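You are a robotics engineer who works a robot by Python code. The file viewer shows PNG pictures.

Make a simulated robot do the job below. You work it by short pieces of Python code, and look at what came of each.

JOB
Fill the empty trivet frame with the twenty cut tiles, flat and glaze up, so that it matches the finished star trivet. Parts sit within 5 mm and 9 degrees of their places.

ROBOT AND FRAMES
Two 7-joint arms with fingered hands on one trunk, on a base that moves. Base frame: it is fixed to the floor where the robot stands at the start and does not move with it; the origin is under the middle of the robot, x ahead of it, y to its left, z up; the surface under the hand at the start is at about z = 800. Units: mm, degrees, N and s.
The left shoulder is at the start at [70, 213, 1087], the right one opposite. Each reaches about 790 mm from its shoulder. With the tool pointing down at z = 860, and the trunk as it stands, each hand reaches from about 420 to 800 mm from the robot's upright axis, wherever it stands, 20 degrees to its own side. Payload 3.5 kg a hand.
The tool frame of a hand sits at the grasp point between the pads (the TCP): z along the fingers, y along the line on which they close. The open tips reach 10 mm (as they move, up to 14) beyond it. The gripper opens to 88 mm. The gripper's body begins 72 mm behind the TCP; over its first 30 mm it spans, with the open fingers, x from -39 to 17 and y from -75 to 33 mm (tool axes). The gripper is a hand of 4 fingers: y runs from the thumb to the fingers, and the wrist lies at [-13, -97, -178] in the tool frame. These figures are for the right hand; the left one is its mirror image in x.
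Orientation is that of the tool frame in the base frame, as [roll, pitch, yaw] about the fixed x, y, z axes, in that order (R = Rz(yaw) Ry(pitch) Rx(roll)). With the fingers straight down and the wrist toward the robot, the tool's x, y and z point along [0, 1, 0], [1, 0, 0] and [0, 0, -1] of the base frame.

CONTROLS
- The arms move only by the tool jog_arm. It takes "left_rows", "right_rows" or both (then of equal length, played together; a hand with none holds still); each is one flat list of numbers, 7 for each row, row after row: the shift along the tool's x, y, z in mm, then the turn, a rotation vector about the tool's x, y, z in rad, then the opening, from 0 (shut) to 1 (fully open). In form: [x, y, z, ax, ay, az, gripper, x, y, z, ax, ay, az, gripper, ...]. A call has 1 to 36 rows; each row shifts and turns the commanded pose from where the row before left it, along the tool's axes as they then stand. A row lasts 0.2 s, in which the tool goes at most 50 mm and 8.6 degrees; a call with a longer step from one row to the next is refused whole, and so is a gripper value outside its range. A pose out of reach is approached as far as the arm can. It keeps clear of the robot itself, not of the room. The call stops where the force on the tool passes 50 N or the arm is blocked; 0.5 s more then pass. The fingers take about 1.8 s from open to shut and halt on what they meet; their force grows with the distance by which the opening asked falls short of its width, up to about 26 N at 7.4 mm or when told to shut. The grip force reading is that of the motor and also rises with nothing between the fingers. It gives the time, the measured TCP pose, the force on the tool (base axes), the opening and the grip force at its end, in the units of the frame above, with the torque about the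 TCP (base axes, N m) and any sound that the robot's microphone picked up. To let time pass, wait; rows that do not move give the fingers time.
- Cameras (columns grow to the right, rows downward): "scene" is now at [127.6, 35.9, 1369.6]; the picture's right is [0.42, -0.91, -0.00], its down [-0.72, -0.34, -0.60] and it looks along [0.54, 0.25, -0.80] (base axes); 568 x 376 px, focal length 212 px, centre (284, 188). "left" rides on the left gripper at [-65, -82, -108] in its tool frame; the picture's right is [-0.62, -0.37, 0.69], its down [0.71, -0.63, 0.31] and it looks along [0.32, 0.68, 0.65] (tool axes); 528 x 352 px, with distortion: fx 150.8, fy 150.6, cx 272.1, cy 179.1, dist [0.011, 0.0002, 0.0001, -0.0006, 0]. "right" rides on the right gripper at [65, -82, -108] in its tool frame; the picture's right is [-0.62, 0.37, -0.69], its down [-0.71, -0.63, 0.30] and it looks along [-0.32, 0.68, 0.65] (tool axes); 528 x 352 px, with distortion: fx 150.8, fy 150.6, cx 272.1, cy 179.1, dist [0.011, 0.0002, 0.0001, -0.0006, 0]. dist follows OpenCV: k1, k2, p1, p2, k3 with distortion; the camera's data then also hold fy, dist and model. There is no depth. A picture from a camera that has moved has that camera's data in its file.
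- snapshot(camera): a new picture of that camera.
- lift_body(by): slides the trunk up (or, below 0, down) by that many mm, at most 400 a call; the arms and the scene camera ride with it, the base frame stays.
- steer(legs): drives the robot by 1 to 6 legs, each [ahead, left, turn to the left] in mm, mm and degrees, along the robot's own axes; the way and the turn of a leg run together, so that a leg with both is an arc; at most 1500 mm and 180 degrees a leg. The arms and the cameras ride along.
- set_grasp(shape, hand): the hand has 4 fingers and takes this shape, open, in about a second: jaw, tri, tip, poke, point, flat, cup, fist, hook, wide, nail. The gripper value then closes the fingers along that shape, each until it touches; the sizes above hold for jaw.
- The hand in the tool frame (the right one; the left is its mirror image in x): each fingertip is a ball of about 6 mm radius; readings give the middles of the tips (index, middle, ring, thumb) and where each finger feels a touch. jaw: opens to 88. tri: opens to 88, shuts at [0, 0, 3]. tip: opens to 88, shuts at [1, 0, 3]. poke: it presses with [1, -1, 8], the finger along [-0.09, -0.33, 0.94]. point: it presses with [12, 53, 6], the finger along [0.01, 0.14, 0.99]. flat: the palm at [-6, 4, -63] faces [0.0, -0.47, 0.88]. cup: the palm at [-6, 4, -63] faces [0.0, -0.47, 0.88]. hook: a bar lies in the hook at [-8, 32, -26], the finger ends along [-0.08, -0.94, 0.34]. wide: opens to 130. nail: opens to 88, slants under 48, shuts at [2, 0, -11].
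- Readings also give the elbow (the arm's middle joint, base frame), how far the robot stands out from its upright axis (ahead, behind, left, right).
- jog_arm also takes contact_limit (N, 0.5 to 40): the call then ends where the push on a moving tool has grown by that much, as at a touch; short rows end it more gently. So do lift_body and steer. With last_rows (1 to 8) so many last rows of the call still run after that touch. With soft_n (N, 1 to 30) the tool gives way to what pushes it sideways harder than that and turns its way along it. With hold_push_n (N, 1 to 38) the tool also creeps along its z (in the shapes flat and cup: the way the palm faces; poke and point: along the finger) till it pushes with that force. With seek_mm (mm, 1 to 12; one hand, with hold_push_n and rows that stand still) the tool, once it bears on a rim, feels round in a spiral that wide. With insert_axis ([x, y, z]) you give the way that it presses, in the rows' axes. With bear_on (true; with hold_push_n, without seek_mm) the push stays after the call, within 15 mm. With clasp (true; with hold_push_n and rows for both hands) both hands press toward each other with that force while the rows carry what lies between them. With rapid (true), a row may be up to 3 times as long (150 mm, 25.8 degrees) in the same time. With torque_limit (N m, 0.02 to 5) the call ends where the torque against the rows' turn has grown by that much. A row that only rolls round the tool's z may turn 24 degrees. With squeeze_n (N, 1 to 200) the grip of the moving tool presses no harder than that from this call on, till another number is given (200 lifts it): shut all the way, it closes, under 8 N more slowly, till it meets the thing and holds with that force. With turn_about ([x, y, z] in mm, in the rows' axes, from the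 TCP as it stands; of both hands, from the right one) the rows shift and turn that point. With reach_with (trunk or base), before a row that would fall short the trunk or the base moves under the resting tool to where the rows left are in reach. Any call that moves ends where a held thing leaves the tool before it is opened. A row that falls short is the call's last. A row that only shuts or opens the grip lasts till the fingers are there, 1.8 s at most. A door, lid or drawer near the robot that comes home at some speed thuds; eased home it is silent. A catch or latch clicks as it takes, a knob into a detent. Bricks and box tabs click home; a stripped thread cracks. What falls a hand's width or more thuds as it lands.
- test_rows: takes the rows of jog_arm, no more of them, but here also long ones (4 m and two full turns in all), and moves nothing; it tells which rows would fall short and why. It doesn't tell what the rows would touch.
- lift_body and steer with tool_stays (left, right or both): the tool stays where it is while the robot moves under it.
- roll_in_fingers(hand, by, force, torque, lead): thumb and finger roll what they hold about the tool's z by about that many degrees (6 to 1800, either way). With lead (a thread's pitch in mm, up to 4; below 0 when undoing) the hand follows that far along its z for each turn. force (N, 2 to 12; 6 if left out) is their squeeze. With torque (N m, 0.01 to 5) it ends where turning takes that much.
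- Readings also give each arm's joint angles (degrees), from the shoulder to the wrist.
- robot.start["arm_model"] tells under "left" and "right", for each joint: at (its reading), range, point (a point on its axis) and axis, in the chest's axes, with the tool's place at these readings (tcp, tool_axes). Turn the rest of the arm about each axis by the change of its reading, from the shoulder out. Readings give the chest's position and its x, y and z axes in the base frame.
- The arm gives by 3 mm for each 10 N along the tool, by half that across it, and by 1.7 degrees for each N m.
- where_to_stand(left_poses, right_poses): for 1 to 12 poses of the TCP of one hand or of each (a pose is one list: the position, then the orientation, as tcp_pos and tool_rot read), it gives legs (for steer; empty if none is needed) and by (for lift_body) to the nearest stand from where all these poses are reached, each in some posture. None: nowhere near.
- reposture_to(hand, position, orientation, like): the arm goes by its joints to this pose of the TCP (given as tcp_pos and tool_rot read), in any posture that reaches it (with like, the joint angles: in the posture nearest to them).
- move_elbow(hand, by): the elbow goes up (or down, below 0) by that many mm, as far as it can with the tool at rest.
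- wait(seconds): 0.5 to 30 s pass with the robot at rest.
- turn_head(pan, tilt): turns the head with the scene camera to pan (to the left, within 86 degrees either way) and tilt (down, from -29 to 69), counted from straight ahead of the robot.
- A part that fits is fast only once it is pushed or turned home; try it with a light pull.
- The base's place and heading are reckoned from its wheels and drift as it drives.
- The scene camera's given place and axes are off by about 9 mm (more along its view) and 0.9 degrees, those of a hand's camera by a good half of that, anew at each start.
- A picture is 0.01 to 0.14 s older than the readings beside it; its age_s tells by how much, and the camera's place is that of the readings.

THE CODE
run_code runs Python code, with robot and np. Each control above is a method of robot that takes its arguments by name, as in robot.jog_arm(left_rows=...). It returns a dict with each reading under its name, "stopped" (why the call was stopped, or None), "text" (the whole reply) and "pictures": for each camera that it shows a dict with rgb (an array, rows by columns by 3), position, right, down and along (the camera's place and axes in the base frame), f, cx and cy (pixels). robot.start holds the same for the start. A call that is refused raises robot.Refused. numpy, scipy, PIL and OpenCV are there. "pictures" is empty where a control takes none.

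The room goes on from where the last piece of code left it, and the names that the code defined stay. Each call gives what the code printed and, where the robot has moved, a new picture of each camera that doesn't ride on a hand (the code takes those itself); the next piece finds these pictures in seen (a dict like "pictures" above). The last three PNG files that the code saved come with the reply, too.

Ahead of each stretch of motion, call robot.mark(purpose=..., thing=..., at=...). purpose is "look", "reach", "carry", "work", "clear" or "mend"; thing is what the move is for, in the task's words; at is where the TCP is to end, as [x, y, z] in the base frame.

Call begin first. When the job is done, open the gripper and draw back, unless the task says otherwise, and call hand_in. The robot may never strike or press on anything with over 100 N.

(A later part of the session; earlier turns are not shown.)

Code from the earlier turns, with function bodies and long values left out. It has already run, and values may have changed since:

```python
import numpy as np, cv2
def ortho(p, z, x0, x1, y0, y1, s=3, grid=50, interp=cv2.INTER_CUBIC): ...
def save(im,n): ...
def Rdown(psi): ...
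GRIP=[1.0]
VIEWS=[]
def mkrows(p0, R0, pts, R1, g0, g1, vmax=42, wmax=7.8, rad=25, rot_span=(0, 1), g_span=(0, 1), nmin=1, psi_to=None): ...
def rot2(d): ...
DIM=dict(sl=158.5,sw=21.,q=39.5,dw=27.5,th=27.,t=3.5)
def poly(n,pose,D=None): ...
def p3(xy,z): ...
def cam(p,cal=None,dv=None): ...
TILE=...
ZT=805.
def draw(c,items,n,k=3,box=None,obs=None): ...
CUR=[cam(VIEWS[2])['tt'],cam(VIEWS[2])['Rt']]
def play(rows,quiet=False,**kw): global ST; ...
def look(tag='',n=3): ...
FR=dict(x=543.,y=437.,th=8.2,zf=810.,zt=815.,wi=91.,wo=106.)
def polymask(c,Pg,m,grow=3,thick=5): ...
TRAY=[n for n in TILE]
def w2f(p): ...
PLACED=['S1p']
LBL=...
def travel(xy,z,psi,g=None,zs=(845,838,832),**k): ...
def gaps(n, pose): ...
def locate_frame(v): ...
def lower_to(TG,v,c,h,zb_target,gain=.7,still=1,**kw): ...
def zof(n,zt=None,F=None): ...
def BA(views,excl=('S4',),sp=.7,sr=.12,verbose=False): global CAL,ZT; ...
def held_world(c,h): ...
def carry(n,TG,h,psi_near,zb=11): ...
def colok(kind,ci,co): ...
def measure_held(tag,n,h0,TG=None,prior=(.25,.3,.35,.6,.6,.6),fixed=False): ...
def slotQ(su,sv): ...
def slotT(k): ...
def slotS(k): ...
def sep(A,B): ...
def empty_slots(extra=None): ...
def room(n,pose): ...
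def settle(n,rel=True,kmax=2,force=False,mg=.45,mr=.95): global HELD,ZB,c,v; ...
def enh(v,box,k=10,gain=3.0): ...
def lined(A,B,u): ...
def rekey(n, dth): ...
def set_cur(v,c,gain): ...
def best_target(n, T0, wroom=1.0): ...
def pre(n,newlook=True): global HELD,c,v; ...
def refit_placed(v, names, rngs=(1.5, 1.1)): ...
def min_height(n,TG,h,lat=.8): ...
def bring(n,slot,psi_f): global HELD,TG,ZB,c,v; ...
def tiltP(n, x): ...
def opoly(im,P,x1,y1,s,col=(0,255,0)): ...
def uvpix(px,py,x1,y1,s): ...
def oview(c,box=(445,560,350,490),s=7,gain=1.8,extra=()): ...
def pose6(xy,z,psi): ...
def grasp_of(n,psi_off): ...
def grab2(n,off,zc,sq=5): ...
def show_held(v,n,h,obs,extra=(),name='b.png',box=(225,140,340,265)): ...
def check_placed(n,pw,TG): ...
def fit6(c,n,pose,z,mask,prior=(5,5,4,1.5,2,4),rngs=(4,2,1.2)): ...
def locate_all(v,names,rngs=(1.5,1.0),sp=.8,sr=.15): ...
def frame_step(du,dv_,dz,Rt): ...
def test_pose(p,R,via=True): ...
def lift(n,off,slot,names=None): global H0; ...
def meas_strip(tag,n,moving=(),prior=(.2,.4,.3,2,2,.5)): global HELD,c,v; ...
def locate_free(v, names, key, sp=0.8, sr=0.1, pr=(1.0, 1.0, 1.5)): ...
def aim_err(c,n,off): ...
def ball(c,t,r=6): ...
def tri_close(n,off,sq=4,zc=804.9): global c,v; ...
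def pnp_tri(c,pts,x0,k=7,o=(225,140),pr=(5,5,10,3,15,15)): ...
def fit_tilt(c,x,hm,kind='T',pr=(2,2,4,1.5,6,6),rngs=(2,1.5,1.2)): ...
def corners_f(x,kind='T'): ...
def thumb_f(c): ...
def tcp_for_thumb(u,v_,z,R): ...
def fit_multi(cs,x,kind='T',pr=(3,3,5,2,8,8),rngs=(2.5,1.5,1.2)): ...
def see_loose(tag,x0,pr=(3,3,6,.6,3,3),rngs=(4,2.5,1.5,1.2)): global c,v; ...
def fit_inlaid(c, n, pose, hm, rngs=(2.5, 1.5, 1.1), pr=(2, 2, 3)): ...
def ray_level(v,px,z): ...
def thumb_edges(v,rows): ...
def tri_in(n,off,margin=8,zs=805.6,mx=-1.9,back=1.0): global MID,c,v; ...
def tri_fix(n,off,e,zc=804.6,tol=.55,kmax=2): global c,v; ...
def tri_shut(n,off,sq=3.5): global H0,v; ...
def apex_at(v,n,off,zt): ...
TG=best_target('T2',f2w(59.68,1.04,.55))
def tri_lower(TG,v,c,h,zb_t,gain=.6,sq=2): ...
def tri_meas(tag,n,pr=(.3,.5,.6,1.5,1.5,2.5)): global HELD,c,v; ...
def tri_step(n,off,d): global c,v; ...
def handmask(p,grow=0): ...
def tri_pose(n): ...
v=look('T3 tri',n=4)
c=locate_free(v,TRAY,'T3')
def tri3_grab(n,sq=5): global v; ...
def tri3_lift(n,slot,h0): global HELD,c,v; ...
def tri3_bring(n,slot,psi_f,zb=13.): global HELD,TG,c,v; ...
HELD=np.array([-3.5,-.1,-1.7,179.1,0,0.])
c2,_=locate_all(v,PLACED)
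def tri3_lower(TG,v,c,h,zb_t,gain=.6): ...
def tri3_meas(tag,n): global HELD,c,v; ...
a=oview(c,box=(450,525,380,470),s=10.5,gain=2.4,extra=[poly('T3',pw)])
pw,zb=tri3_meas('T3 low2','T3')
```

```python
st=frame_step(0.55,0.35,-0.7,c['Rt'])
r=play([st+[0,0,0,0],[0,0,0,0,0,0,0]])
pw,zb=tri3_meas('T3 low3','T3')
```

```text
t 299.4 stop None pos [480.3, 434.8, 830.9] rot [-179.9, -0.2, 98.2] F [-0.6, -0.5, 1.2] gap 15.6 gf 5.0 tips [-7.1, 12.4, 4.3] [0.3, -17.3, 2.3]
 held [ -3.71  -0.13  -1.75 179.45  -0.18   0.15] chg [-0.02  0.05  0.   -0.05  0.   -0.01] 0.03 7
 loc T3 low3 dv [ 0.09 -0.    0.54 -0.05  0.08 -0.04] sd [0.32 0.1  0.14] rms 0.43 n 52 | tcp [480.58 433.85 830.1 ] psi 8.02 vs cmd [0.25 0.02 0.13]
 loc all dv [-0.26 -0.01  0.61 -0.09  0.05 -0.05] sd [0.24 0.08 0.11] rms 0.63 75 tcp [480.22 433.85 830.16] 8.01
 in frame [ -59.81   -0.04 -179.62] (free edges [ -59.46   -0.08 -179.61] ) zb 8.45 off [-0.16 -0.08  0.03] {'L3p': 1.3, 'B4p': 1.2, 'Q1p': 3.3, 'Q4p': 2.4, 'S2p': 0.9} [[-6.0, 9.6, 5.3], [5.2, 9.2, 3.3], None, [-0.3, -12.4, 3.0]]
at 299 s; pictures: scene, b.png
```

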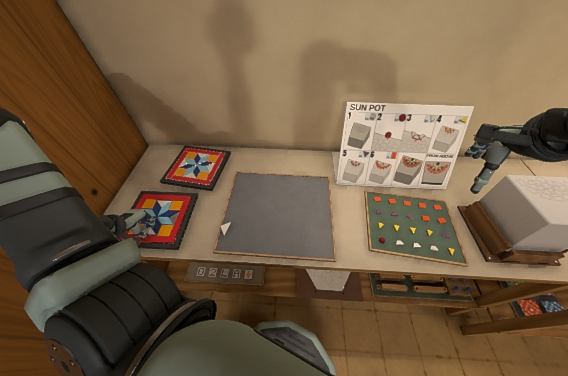

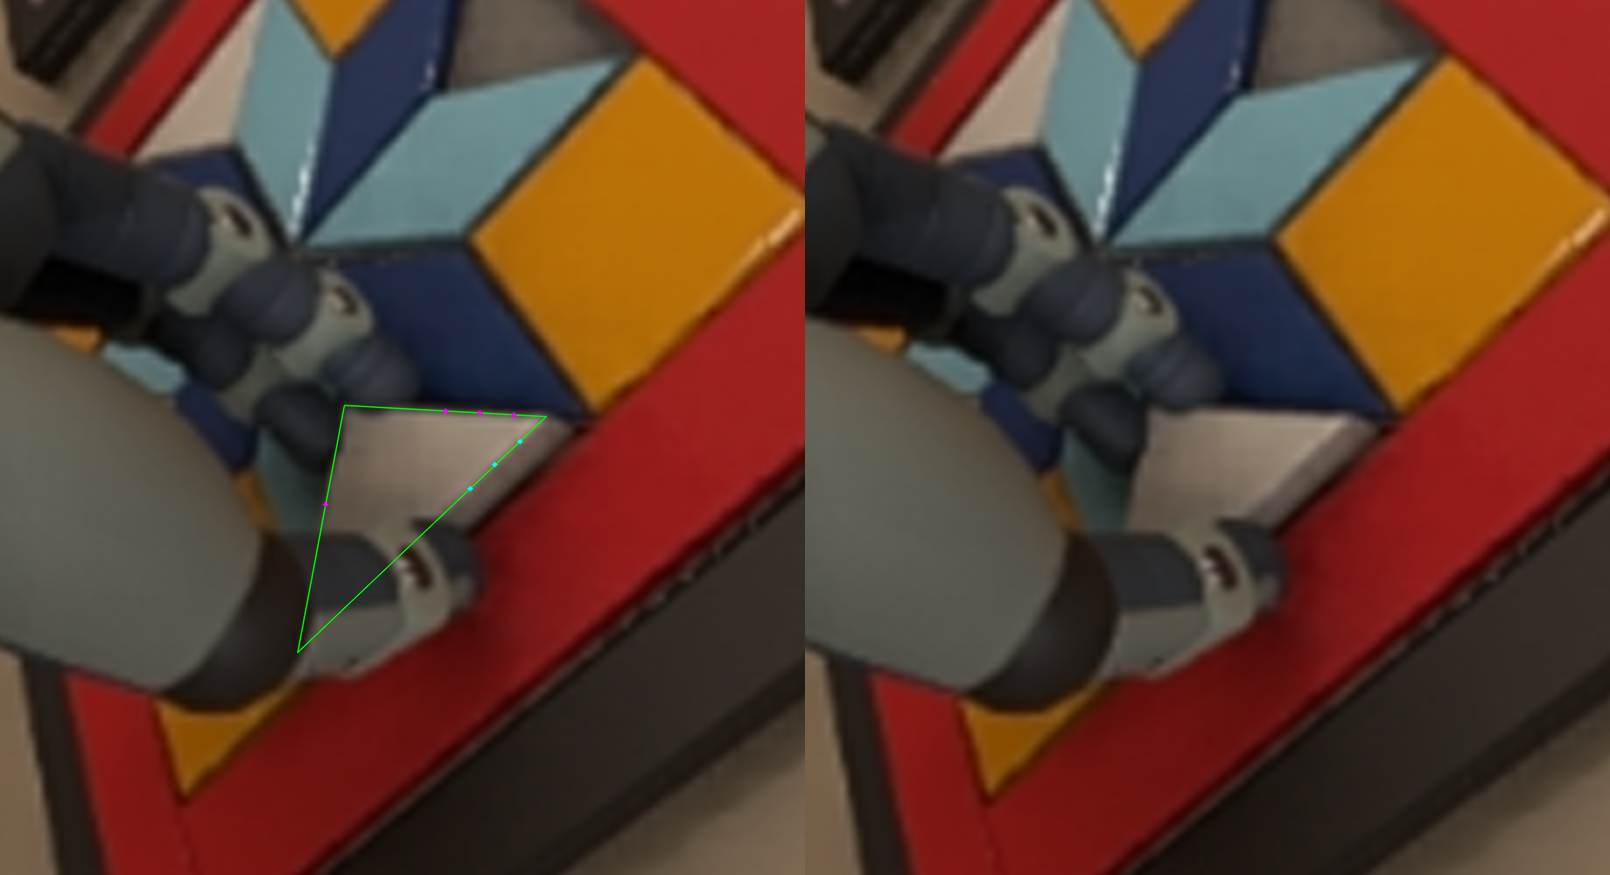

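```python
robot.mark(purpose='clear',thing=LBL['T'],at=[float(x) for x in CUR[0]])
r=play([[0,0,0,0,0,0,28/88]]*2); print(r.get('left_touch'), r['text'][-400:])
v=look('T3 released',n=5); v['mask']=polymask(cam(v),p3(poly('T3',TG),zof('p')+4),handmask(v),grow=5,thick=7); c=locate_frame(v); CUR[:]=[c['tt'],c['Rt']]
pose,obs=fit_inlaid(c,'T3',TG,handmask(v)); print(w2f(pose).round(2),len(obs),gaps('T3',pose))
Pg=p3(poly('T3',pose),zof('p'))
a=draw(c,[Pg],None,11,(245,160,330,250),obs); b=draw(c,[],None,11,(245,160,330,250))
save((255*(np.clip(np.hstack([a,b])*1.8,0,255)/255.)**.75).astype(np.uint8),'a.png')
```

```text
t 301.1 stop None pos [480.9, 435.1, 829.7] rot [-179.8, -0.2, 98.2] F [-0.4, -0.3, 1.5] gap 31.4 gf 0.0 tips [-6.4, 23.2, 2.8] [0.5, -23.2, 2.5]
[None, None, None, [-2.6, -26.2, 9.7]] -24.5, 9.7]
right_elbow: [222.6, -242.1, 1446.0]
left joints allow a turn about the tool's z of: [190.0, -250.0]
trunk travel left (down, up): [-729.0, 111.0]
robot x, y, heading: [116.0, -48.4, -15.3]
stands out: [585.0, 265.0, 608.0, 273.0]
chest position: [120.0, -47.1, 1167.3]
chest axes: [[0.9639, -0.2662, -0.0017], [0.2662, 0.9639, -0.0015], [0.0021, 0.001, 1.0]]
head pan, tilt: [25.1, 53.0]
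 loc T3 released dv [-0.26  0.65 -1.47 -0.   -0.02 -0.06] sd [0.32 0.1  0.14] rms 0.47 n 52 | tcp [480.27 433.91 830.14] psi 7.98 vs cmd [ 0.04  0.06 -0.02]
[-58.61   0.35 181.95] 11 {'L3p': -0.2, 'B4p': 0.1, 'Q1p': 3.4, 'Q4p': 2.0, 'S2p': 1.4}
at 301 s; pictures: scene, a.png
```

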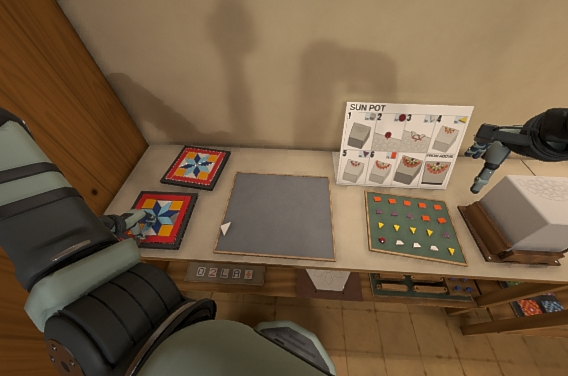

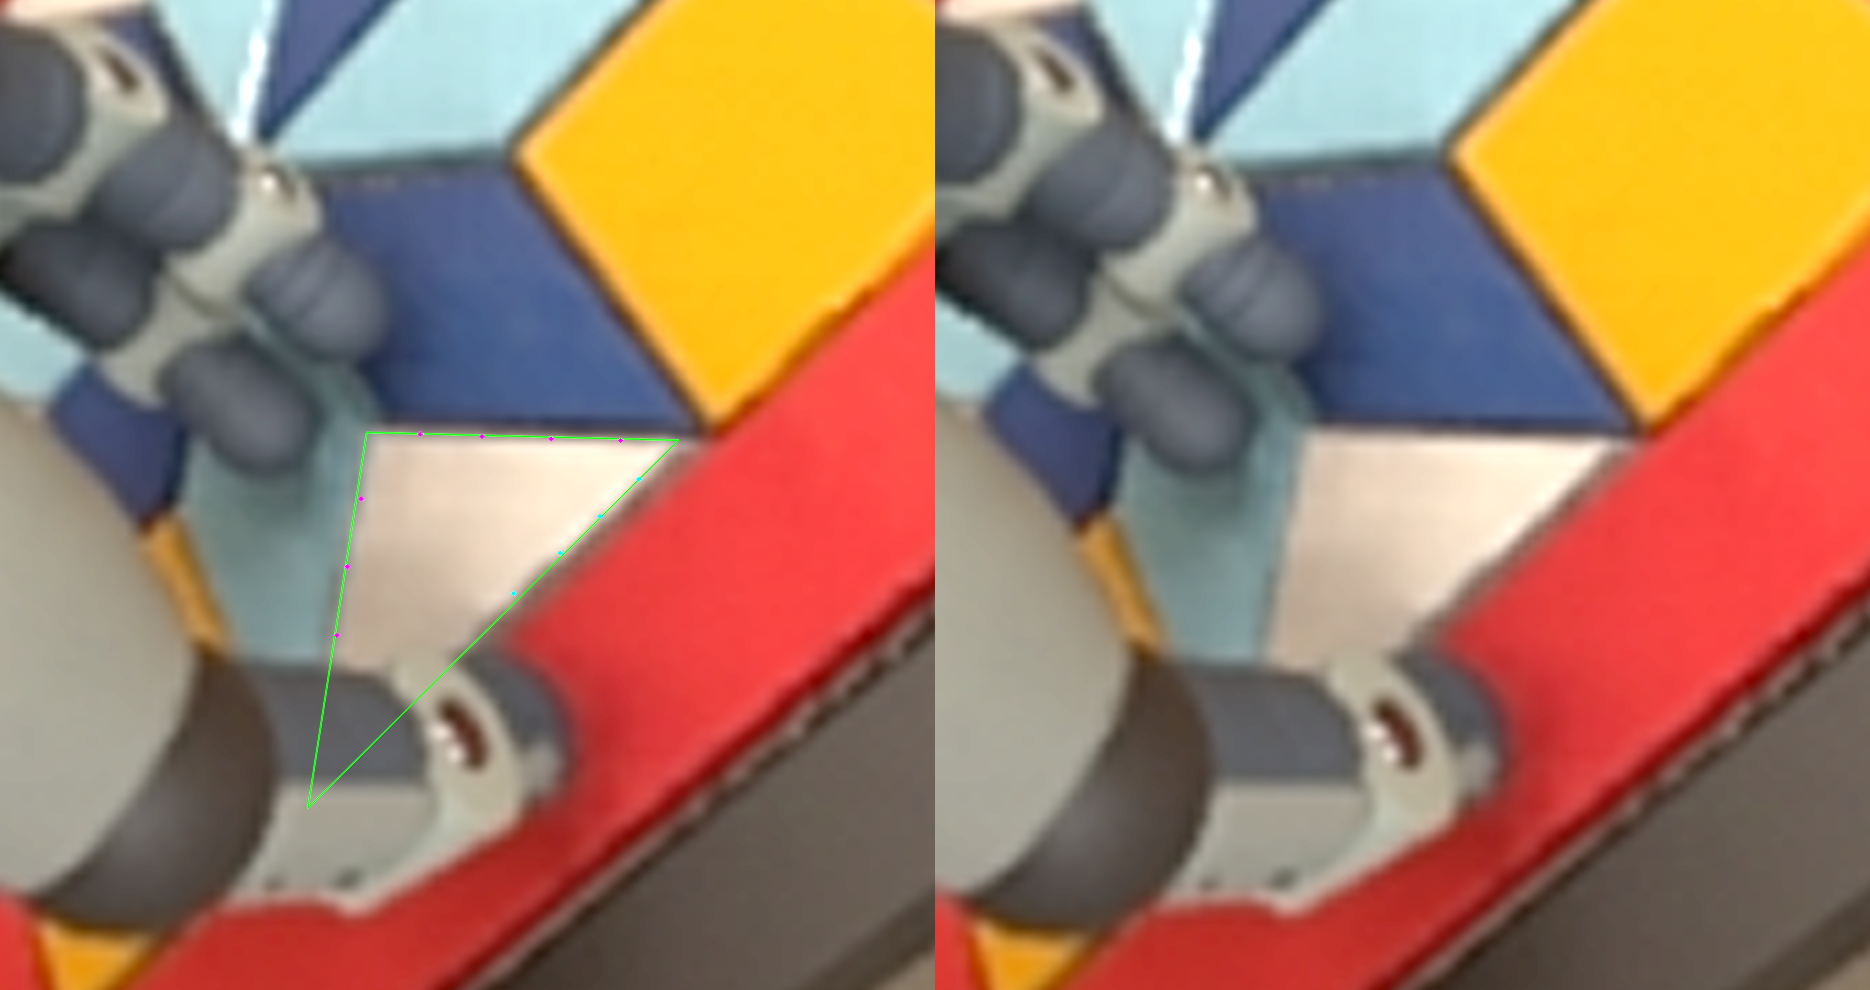

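```python
print(DIM, TILE['T4'], TRAY)
o=oview(c,box=(450,520,390,480),s=10,extra=[poly('T3',pose)]); print(o.shape); save(o,'a.png')
```

```text
{'sl': 157.07, 'sw': 20.5, 'q': 38.5, 'dw': 26.78, 'th': 26.47, 't': 7.0} [540.45184662 198.46391224 -98.26763905] ['T4']
(700, 1800, 3)
at 301 s; pictures: a.png
```

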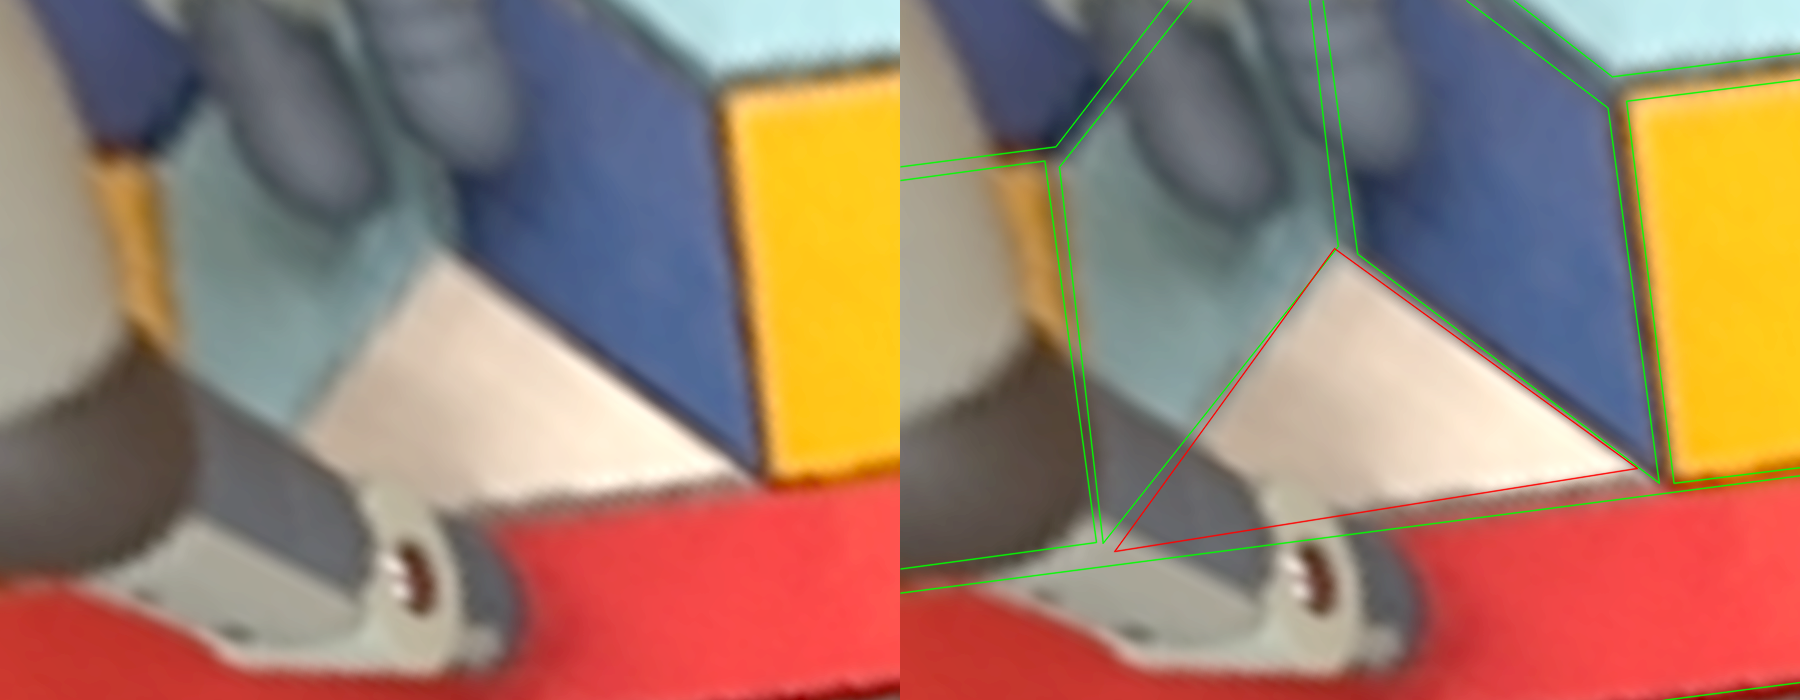

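```python
TILE['T3p']=pose.copy(); PLACED.append('T3p')
xy,psi=tri_pose('T4'); yhat=rot2(psi)@[1,0]; xy2=xy-12*yhat; print(xy,xy2,psi)
robot.mark(purpose='reach',thing=LBL['T'],at=[float(xy2[0]),float(xy2[1]),818.])
r=travel(xy2,834,psi,g=38/88,zs=(849,844),g_span=(.15,.8),rot_span=(.05,.92))
v=look('T4 above',n=5); print(r['left_fingertips'],r['left_finger_gap'])
c=locate_free(v,['T4'],None,pr=(3,3,4)); print(TILE['T4'])
Pg=p3(poly('T4',TILE['T4']),ZT)
a=draw(c,[Pg],None,9,(230,130,335,250)); b=draw(c,[],None,9,(230,130,335,250))
save((255*(np.clip(np.hstack([a,b])*1.5,0,255)/255.)**.75).astype(np.uint8),'a.png')
o1=ortho(c,ZT-7.5,500,585,165,250,s=10,grid=0); save(np.clip(255*(o1*1.5/255.)**.7,0,255).astype(np.uint8),'b.png')
```

```text
[541.30953819 202.280241  ] [539.58397073 190.40495502] 81.73236095225502
t 304.2 stop None pos [540.9, 190.4, 836.0] rot [-179.9, 0.2, 172.0] F [-0.4, 0.0, -1.6] gap 37.0 gf 0.0 tips [-6.8, 24.4, 3.1] [0.6, -26.2, 3.5]
  rows 13 ztr 849 bow 0 q [121.8, -2.6, 0.8, 127.1, 35.8, -1.3, 101.4] elbow [494.9, 53.7, 1294.5]
[[-6.8, 24.4, 3.1], [6.7, 25.3, 2.4], [20.9, -6.2, -47.9], [0.6, -26.2, 3.5]] 37.0
 free loc dv [ 0.17  0.04 -1.37 -0.02 -0.01 -0.  ] sd [0.79 0.78 1.17] tcp [539.73 189.07 834.32] {'T4': array([-2.75, -0.51,  0.98])}
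[537.7020514  197.9513116  -97.28852455]
at 304 s; pictures: scene, a.png, b.png
```

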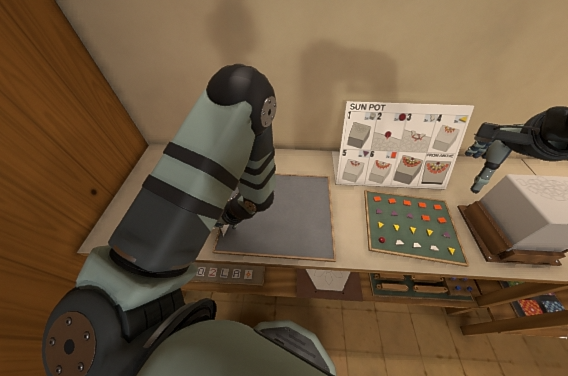

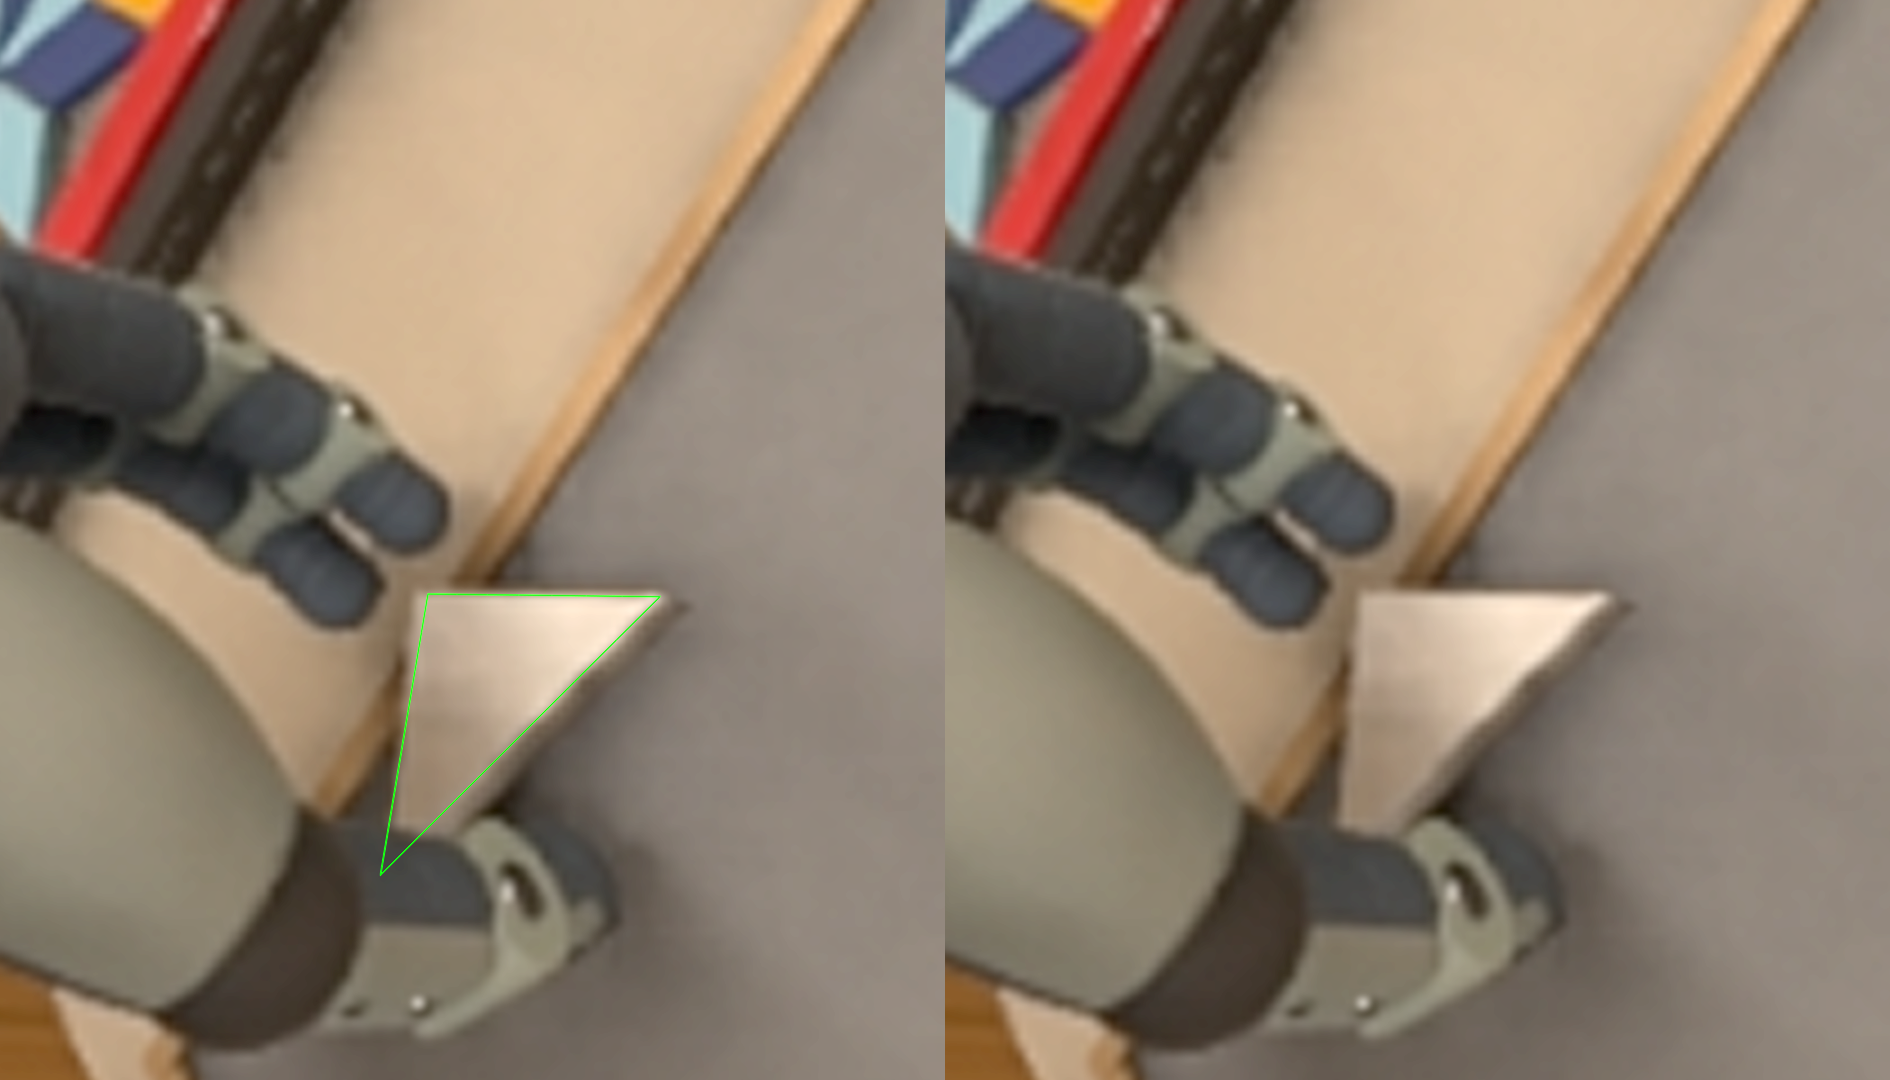

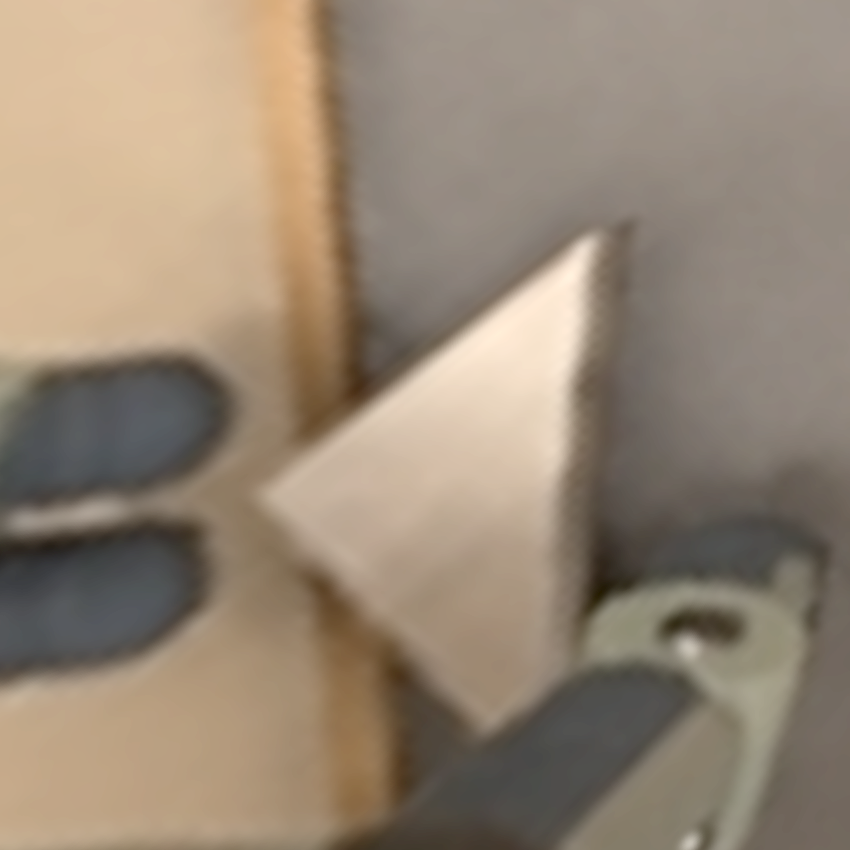

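```python
print([(i,w['tag']) for i,w in enumerate(VIEWS)][-45:])
x0=np.r_[w2f(TILE['T4']),ZT-FR['zf']+.8,0,0]
x,obs=fit_tilt(c,x0,handmask(v),pr=(3,3,4,1.,8,8),rngs=(3,2,1.5,1.2)); P=tiltP('T',x); print(x.round(2),len(obs)); print(P.round(1))
a=draw(c,[P],None,12,(260,180,320,235),obs); b=draw(c,[],None,12,(260,180,320,235))
save((255*(np.clip(np.hstack([a,b])*1.5,0,255)/255.)**.75).astype(np.uint8),'a.png')
```

```text
[(106, 'S4 lifted'), (107, 'S4 set'), (108, 'S4 lifted'), (109, 'S4 pre'), (110, 'S4 low'), (111, 'S4 in'), (112, 'S4 released'), (113, 'T1 above'), (114, 'T1 above'), (115, 'T1 shut'), (116, 'T1 lifted'), (117, 'T1 pre'), (118, 'T1 low'), (119, 'T1 released'), (120, 'T1 tilted'), (121, 'T1 mend'), (122, 'T1 push1'), (123, 'T1 push2'), (124, 'T2 above'), (125, 'T2 above'), (126, 'T2 fix'), (127, 'T2 fix'), (128, 'T2 shut'), (129, 'T2 lifted'), (130, 'T2 pre'), (131, 'T2 pre2'), (132, 'T2 low'), (133, 'T2 in'), (134, 'T4 above'), (135, 'T4 above'), (136, 'T4 fix'), (137, 'T4 shut'), (138, 'T4 lifted'), (139, 'T4 fell'), (140, 'tri open'), (141, 'T3 tri'), (142, 'T3 shut'), (143, 'T3 lifted'), (144, 'T3 pre'), (145, 'T3 low'), (146, 'T3 check'), (147, 'T3 low2'), (148, 'T3 low3'), (149, 'T3 released'), (150, 'T4 above')]
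[ -28.08 -241.39 -104.68    4.33    5.61   -3.08] 14
[[510.4 192.4 815.1]
 [562.9 185.5 816.6]
 [540.  215.  818.7]]
at 304 s; pictures: a.png
```

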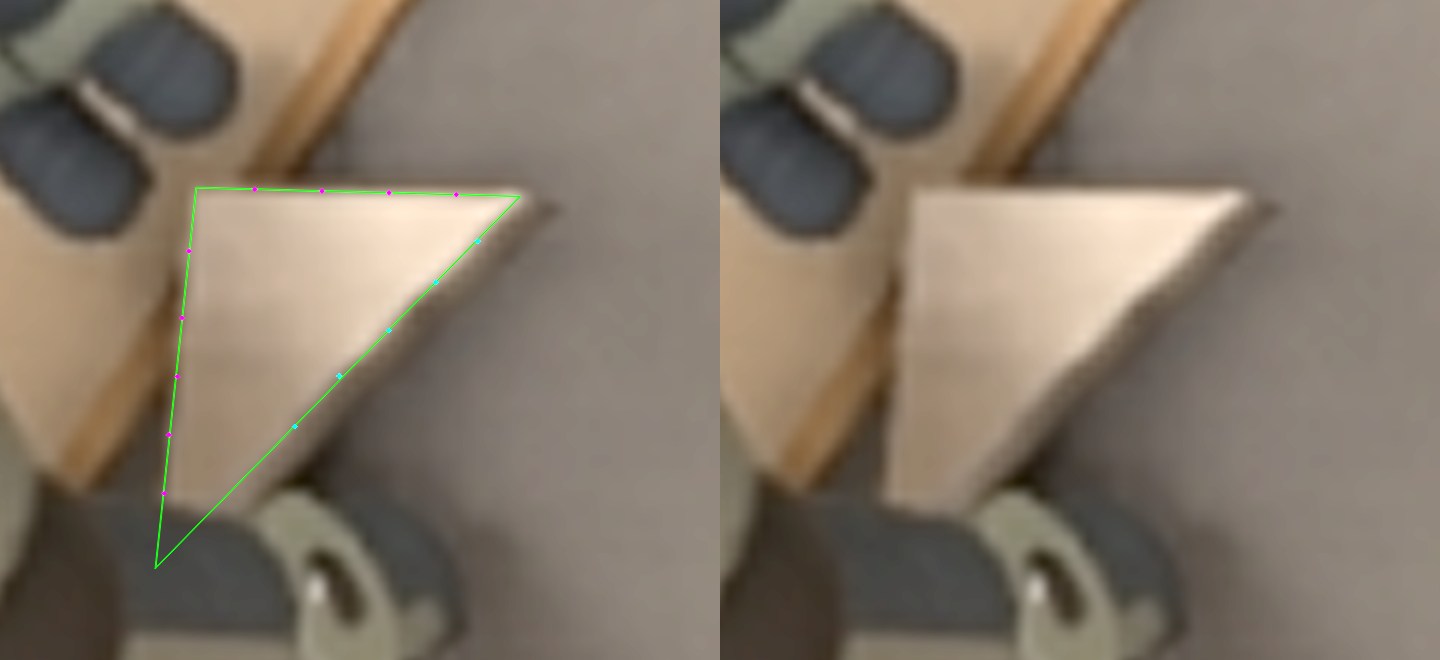

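```python
from PIL import Image
def crop(p,box,s):
    im=np.clip(p['rgb'],0,255).astype(np.uint8)[box[1]:box[3],box[0]:box[2]]
    return np.array(Image.fromarray(im).resize((im.shape[1]*s,im.shape[0]*s),Image.BICUBIC))
ims=[crop(VIEWS[i],(255,165,335,245),8) for i in (135,141,150)]
ims2=[crop(VIEWS[i],(255,165,335,245),8) for i in (125,138,108)]
save(np.clip(np.vstack([np.hstack(ims),np.hstack(ims2)])*1.35,0,255).astype(np.uint8),'a.png')
ims=[np.clip(VIEWS[i]['rgb'],0,255).astype(np.uint8) for i in (135,139,141,150)]
save(np.array(Image.fromarray(np.vstack([np.hstack(ims[:2]),np.hstack(ims[2:])])).resize((1900,1267),Image.BICUBIC)),'b.png')
```

```text
at 304 s; pictures: a.png, b.png
```

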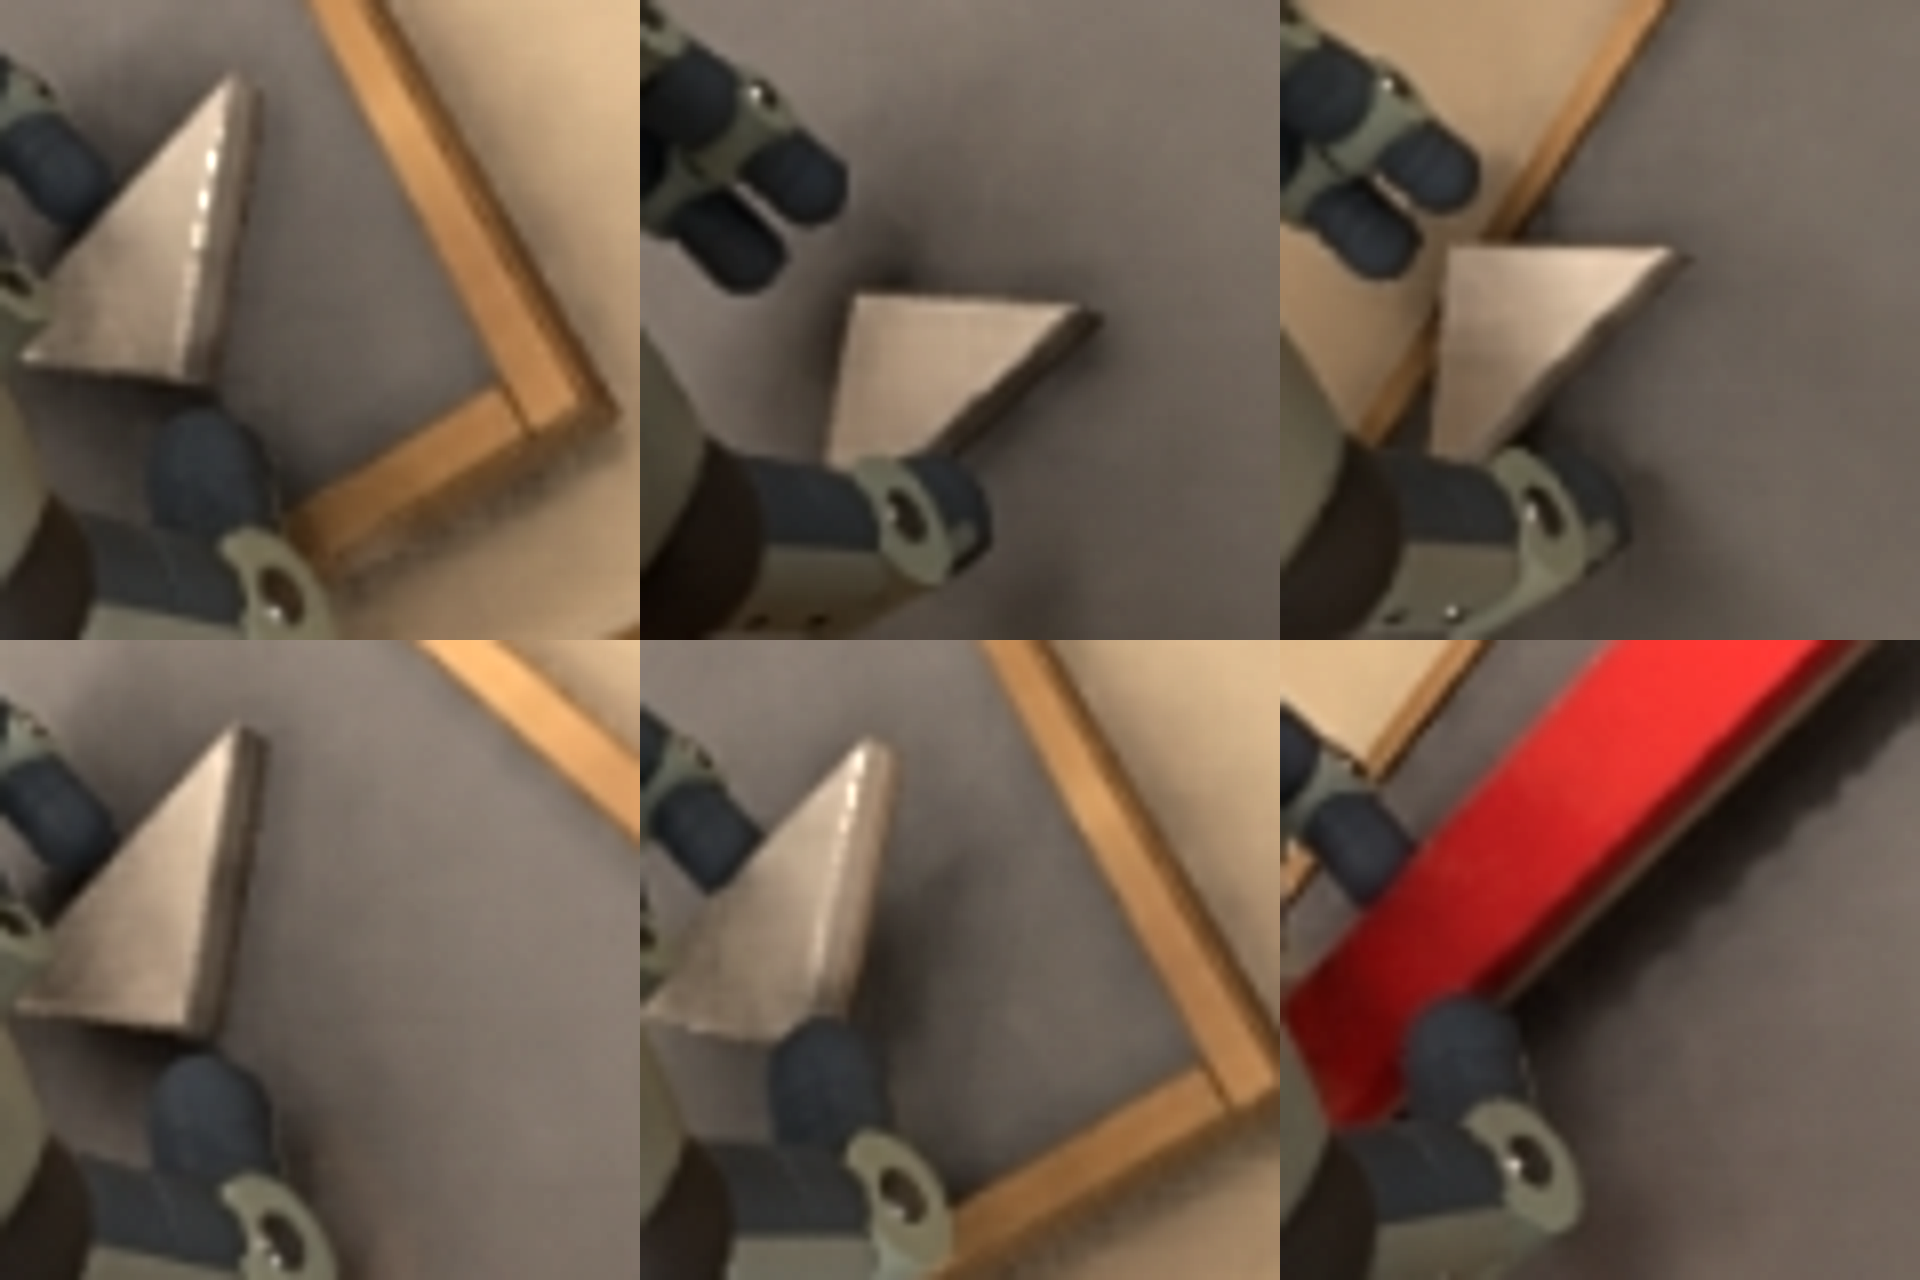

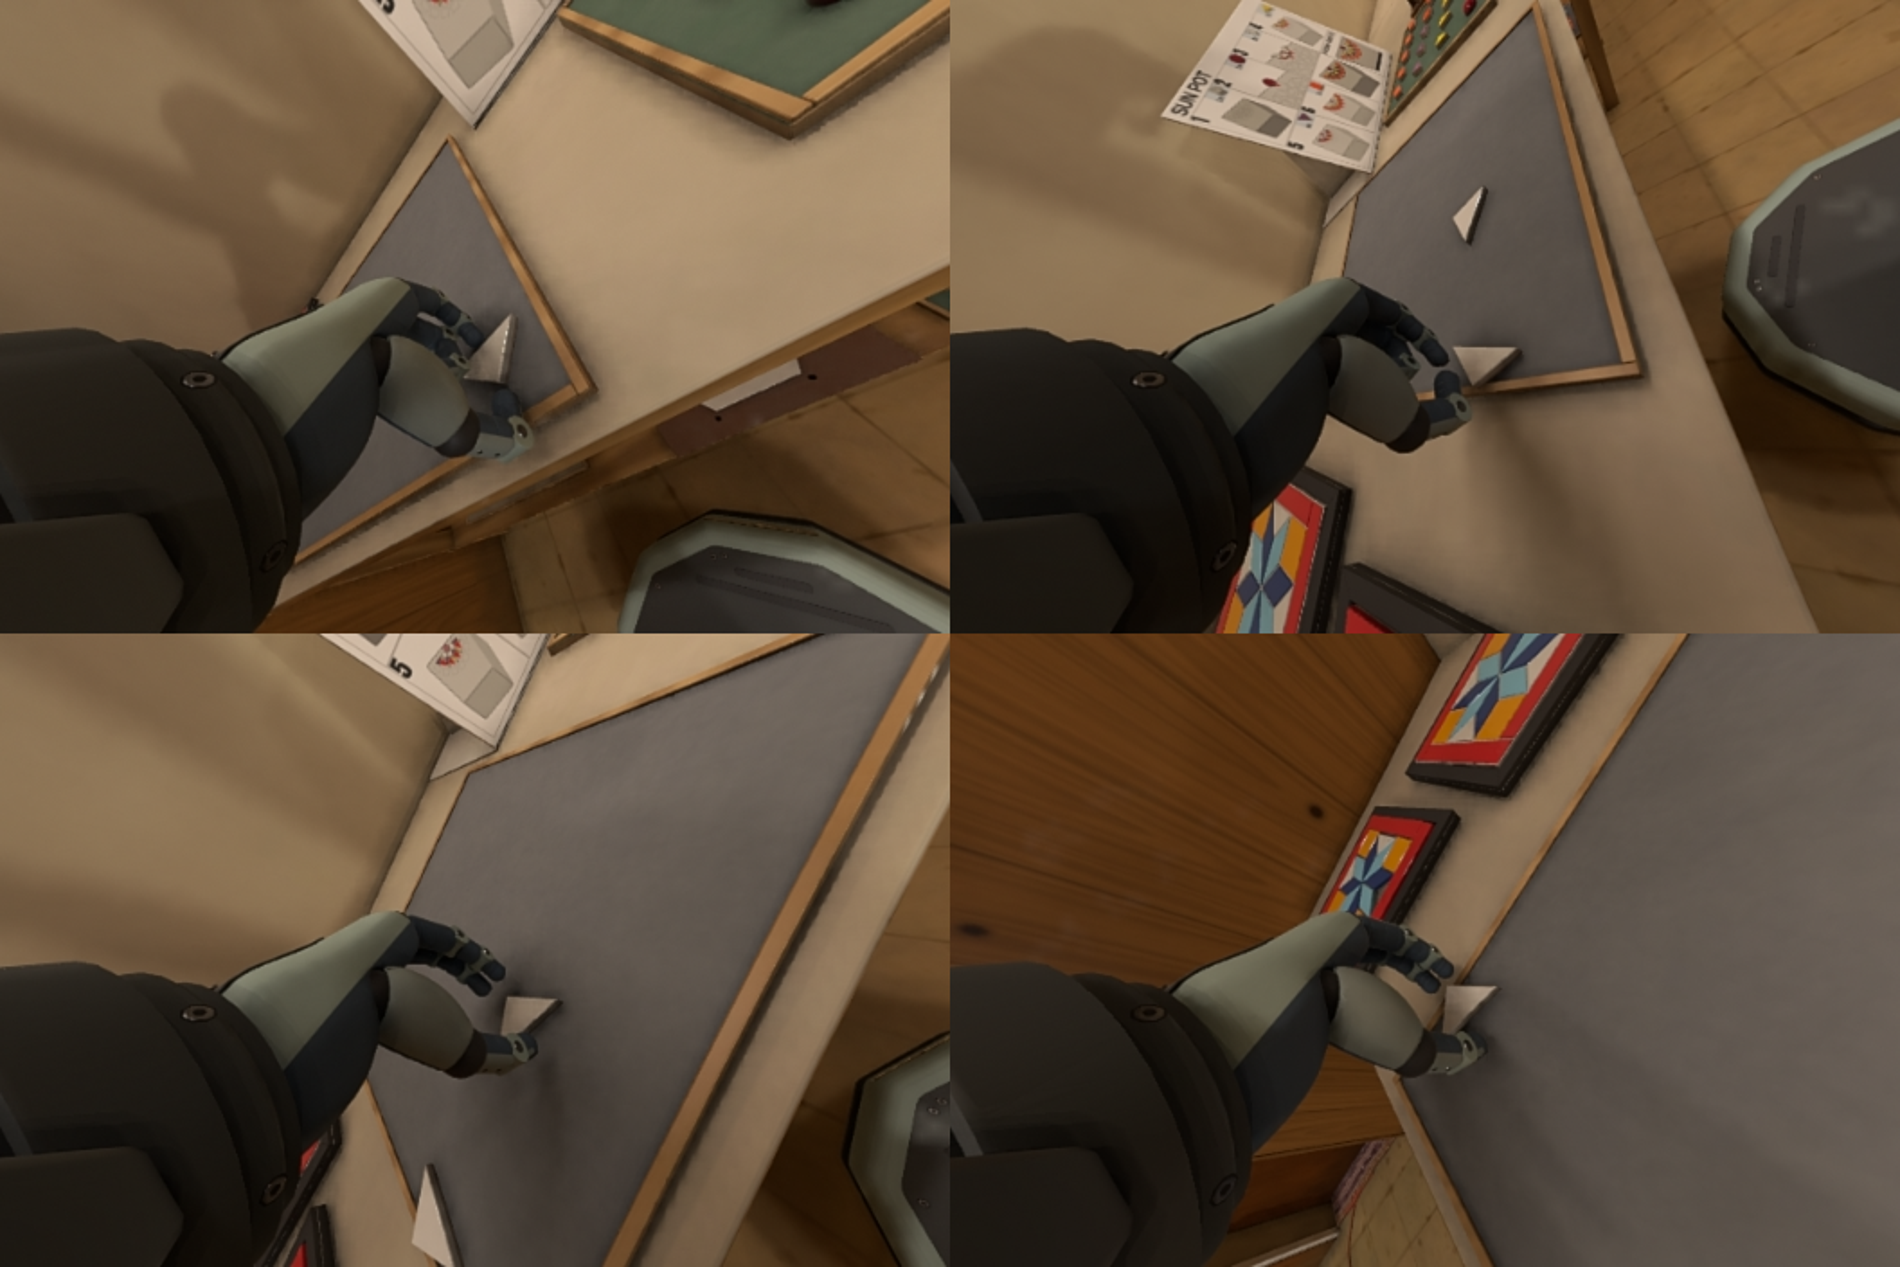

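```python
def col(i,u,w,r=1): return VIEWS[i]['rgb'][w-r:w+r+1,u-r:u+r+1].reshape(-1,3).mean(0)
for i,top,mat in ((135,(274,195),(297,207)),(141,(291,208),(320,190)),(150,(288,201),(320,190)),(125,(276,195),(310,200))):
    t=col(i,*top); m=col(i,*mat,3); print(i,t.round(),m.round(),(t/m).round(2),((t/m)/(t/m)[1]).round(3))
print('side profile before the fall (top -> bottom)'); print(VIEWS[135]['rgb'][190,276:290].round())
print('now'); print(np.array([VIEWS[150]['rgb'][203+k,290+k] for k in range(7)]).round())
print('T3'); print(np.array([VIEWS[141]['rgb'][208+k,296+k] for k in range(7)]).round())
```

```text
135 [132. 116.  98.] [74. 67. 61.] [1.78 1.72 1.61] [1.033 1.    0.934]
141 [134. 116.  97.] [87. 78. 70.] [1.55 1.48 1.38] [1.042 1.    0.93 ]
150 [145. 127. 107.] [88. 79. 72.] [1.66 1.6  1.5 ] [1.039 1.    0.941]
125 [145. 126. 107.] [96. 87. 79.] [1.51 1.45 1.35] [1.042 1.    0.931]
side profile before the fall (top -> bottom)
[[153 135 114]
 [154 136 116]
 [152 135 115]
 [159 143 126]
 [206 194 178]
 [114 103  89]
 [ 85  74  62]
 [ 87  75  64]
 [ 74  63  52]
 [ 55  45  36]
 [ 62  54  47]
 [ 66  60  54]
 [ 67  61  56]
 [ 69  64  58]]
now
[[149 131 111]
 [148 130 110]
 [150 134 115]
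 [ 90  78  64]
 [ 54  45  36]
 [ 43  36  31]
 [ 49  44  40]]
T3
[[137 119  99]
 [135 117  98]
 [136 118 100]
 [139 124 108]
 [ 60  49  39]
 [ 36  29  22]
 [ 28  23  17]]
at 304 s; pictures: none, as the robot has not moved
```

```python
set_cur(v,c,.8); g=GRIP[0]; psi=82.5; yh=rot2(psi)@[1,0]
apex=np.array([540.1,215.7]); p1=apex-20*yh
robot.mark(purpose='mend',thing=LBL['T'],at=[float((p1-11.5*yh)[0]),float((p1-11.5*yh)[1]),819.3])
rows=mkrows(CUR[0],CUR[1],[[p1[0],p1[1],830],[p1[0],p1[1],821.9]],Rdown(psi),g,g,vmax=5,rad=3,rot_span=(0,.5))
rake=[[0,-2.9,dz,0,0,0,gg/88] for dz,gg in ((0,35),(0,32),(.5,29),(1.9,26))]
r=play(np.r_[rows,rake],contact_limit=6); print(r.get('left_touch'),r['left_fingertips'])
v=look('T4 raked',n=5); TILE['T4']=np.r_[apex-(12+17.6)*yh,psi-180]
c=locate_free(v,['T4'],None,pr=(3,3,6)); print(TILE['T4'])
Pg=p3(poly('T4',TILE['T4']),ZT)
a=draw(c,[Pg],None,11,(245,160,330,250)); b=draw(c,[],None,11,(245,160,330,250))
save((255*(np.clip(np.hstack([a,b])*1.5,0,255)/255.)**.75).astype(np.uint8),'a.png')
```

```text
t 306.3 stop None pos [538.0, 185.8, 820.8] rot [-180.0, 0.3, 172.5] F [0.8, 0.5, 1.0] gap 25.6 gf 0.1 tips [-7.0, 18.0, 3.1] [-0.8, -13.7, 1.3]
[None, [3.5, 13.6, 5.7], None, None] [[-7.0, 18.0, 3.1], [7.0, 17.0, 1.8], [21.2, -5.8, -50.0], [-0.8, -13.7, 1.3]]
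 free loc dv [-0.06  0.03  0.04 -0.   -0.    0.  ] sd [0.78 0.78 0.72] tcp [537.41 185.15 821.89] {'T4': array([ 0.9 , -0.49, -0.95])}
[537.14032835 185.86666787 -98.45208175]
at 306 s; pictures: scene, a.png
```

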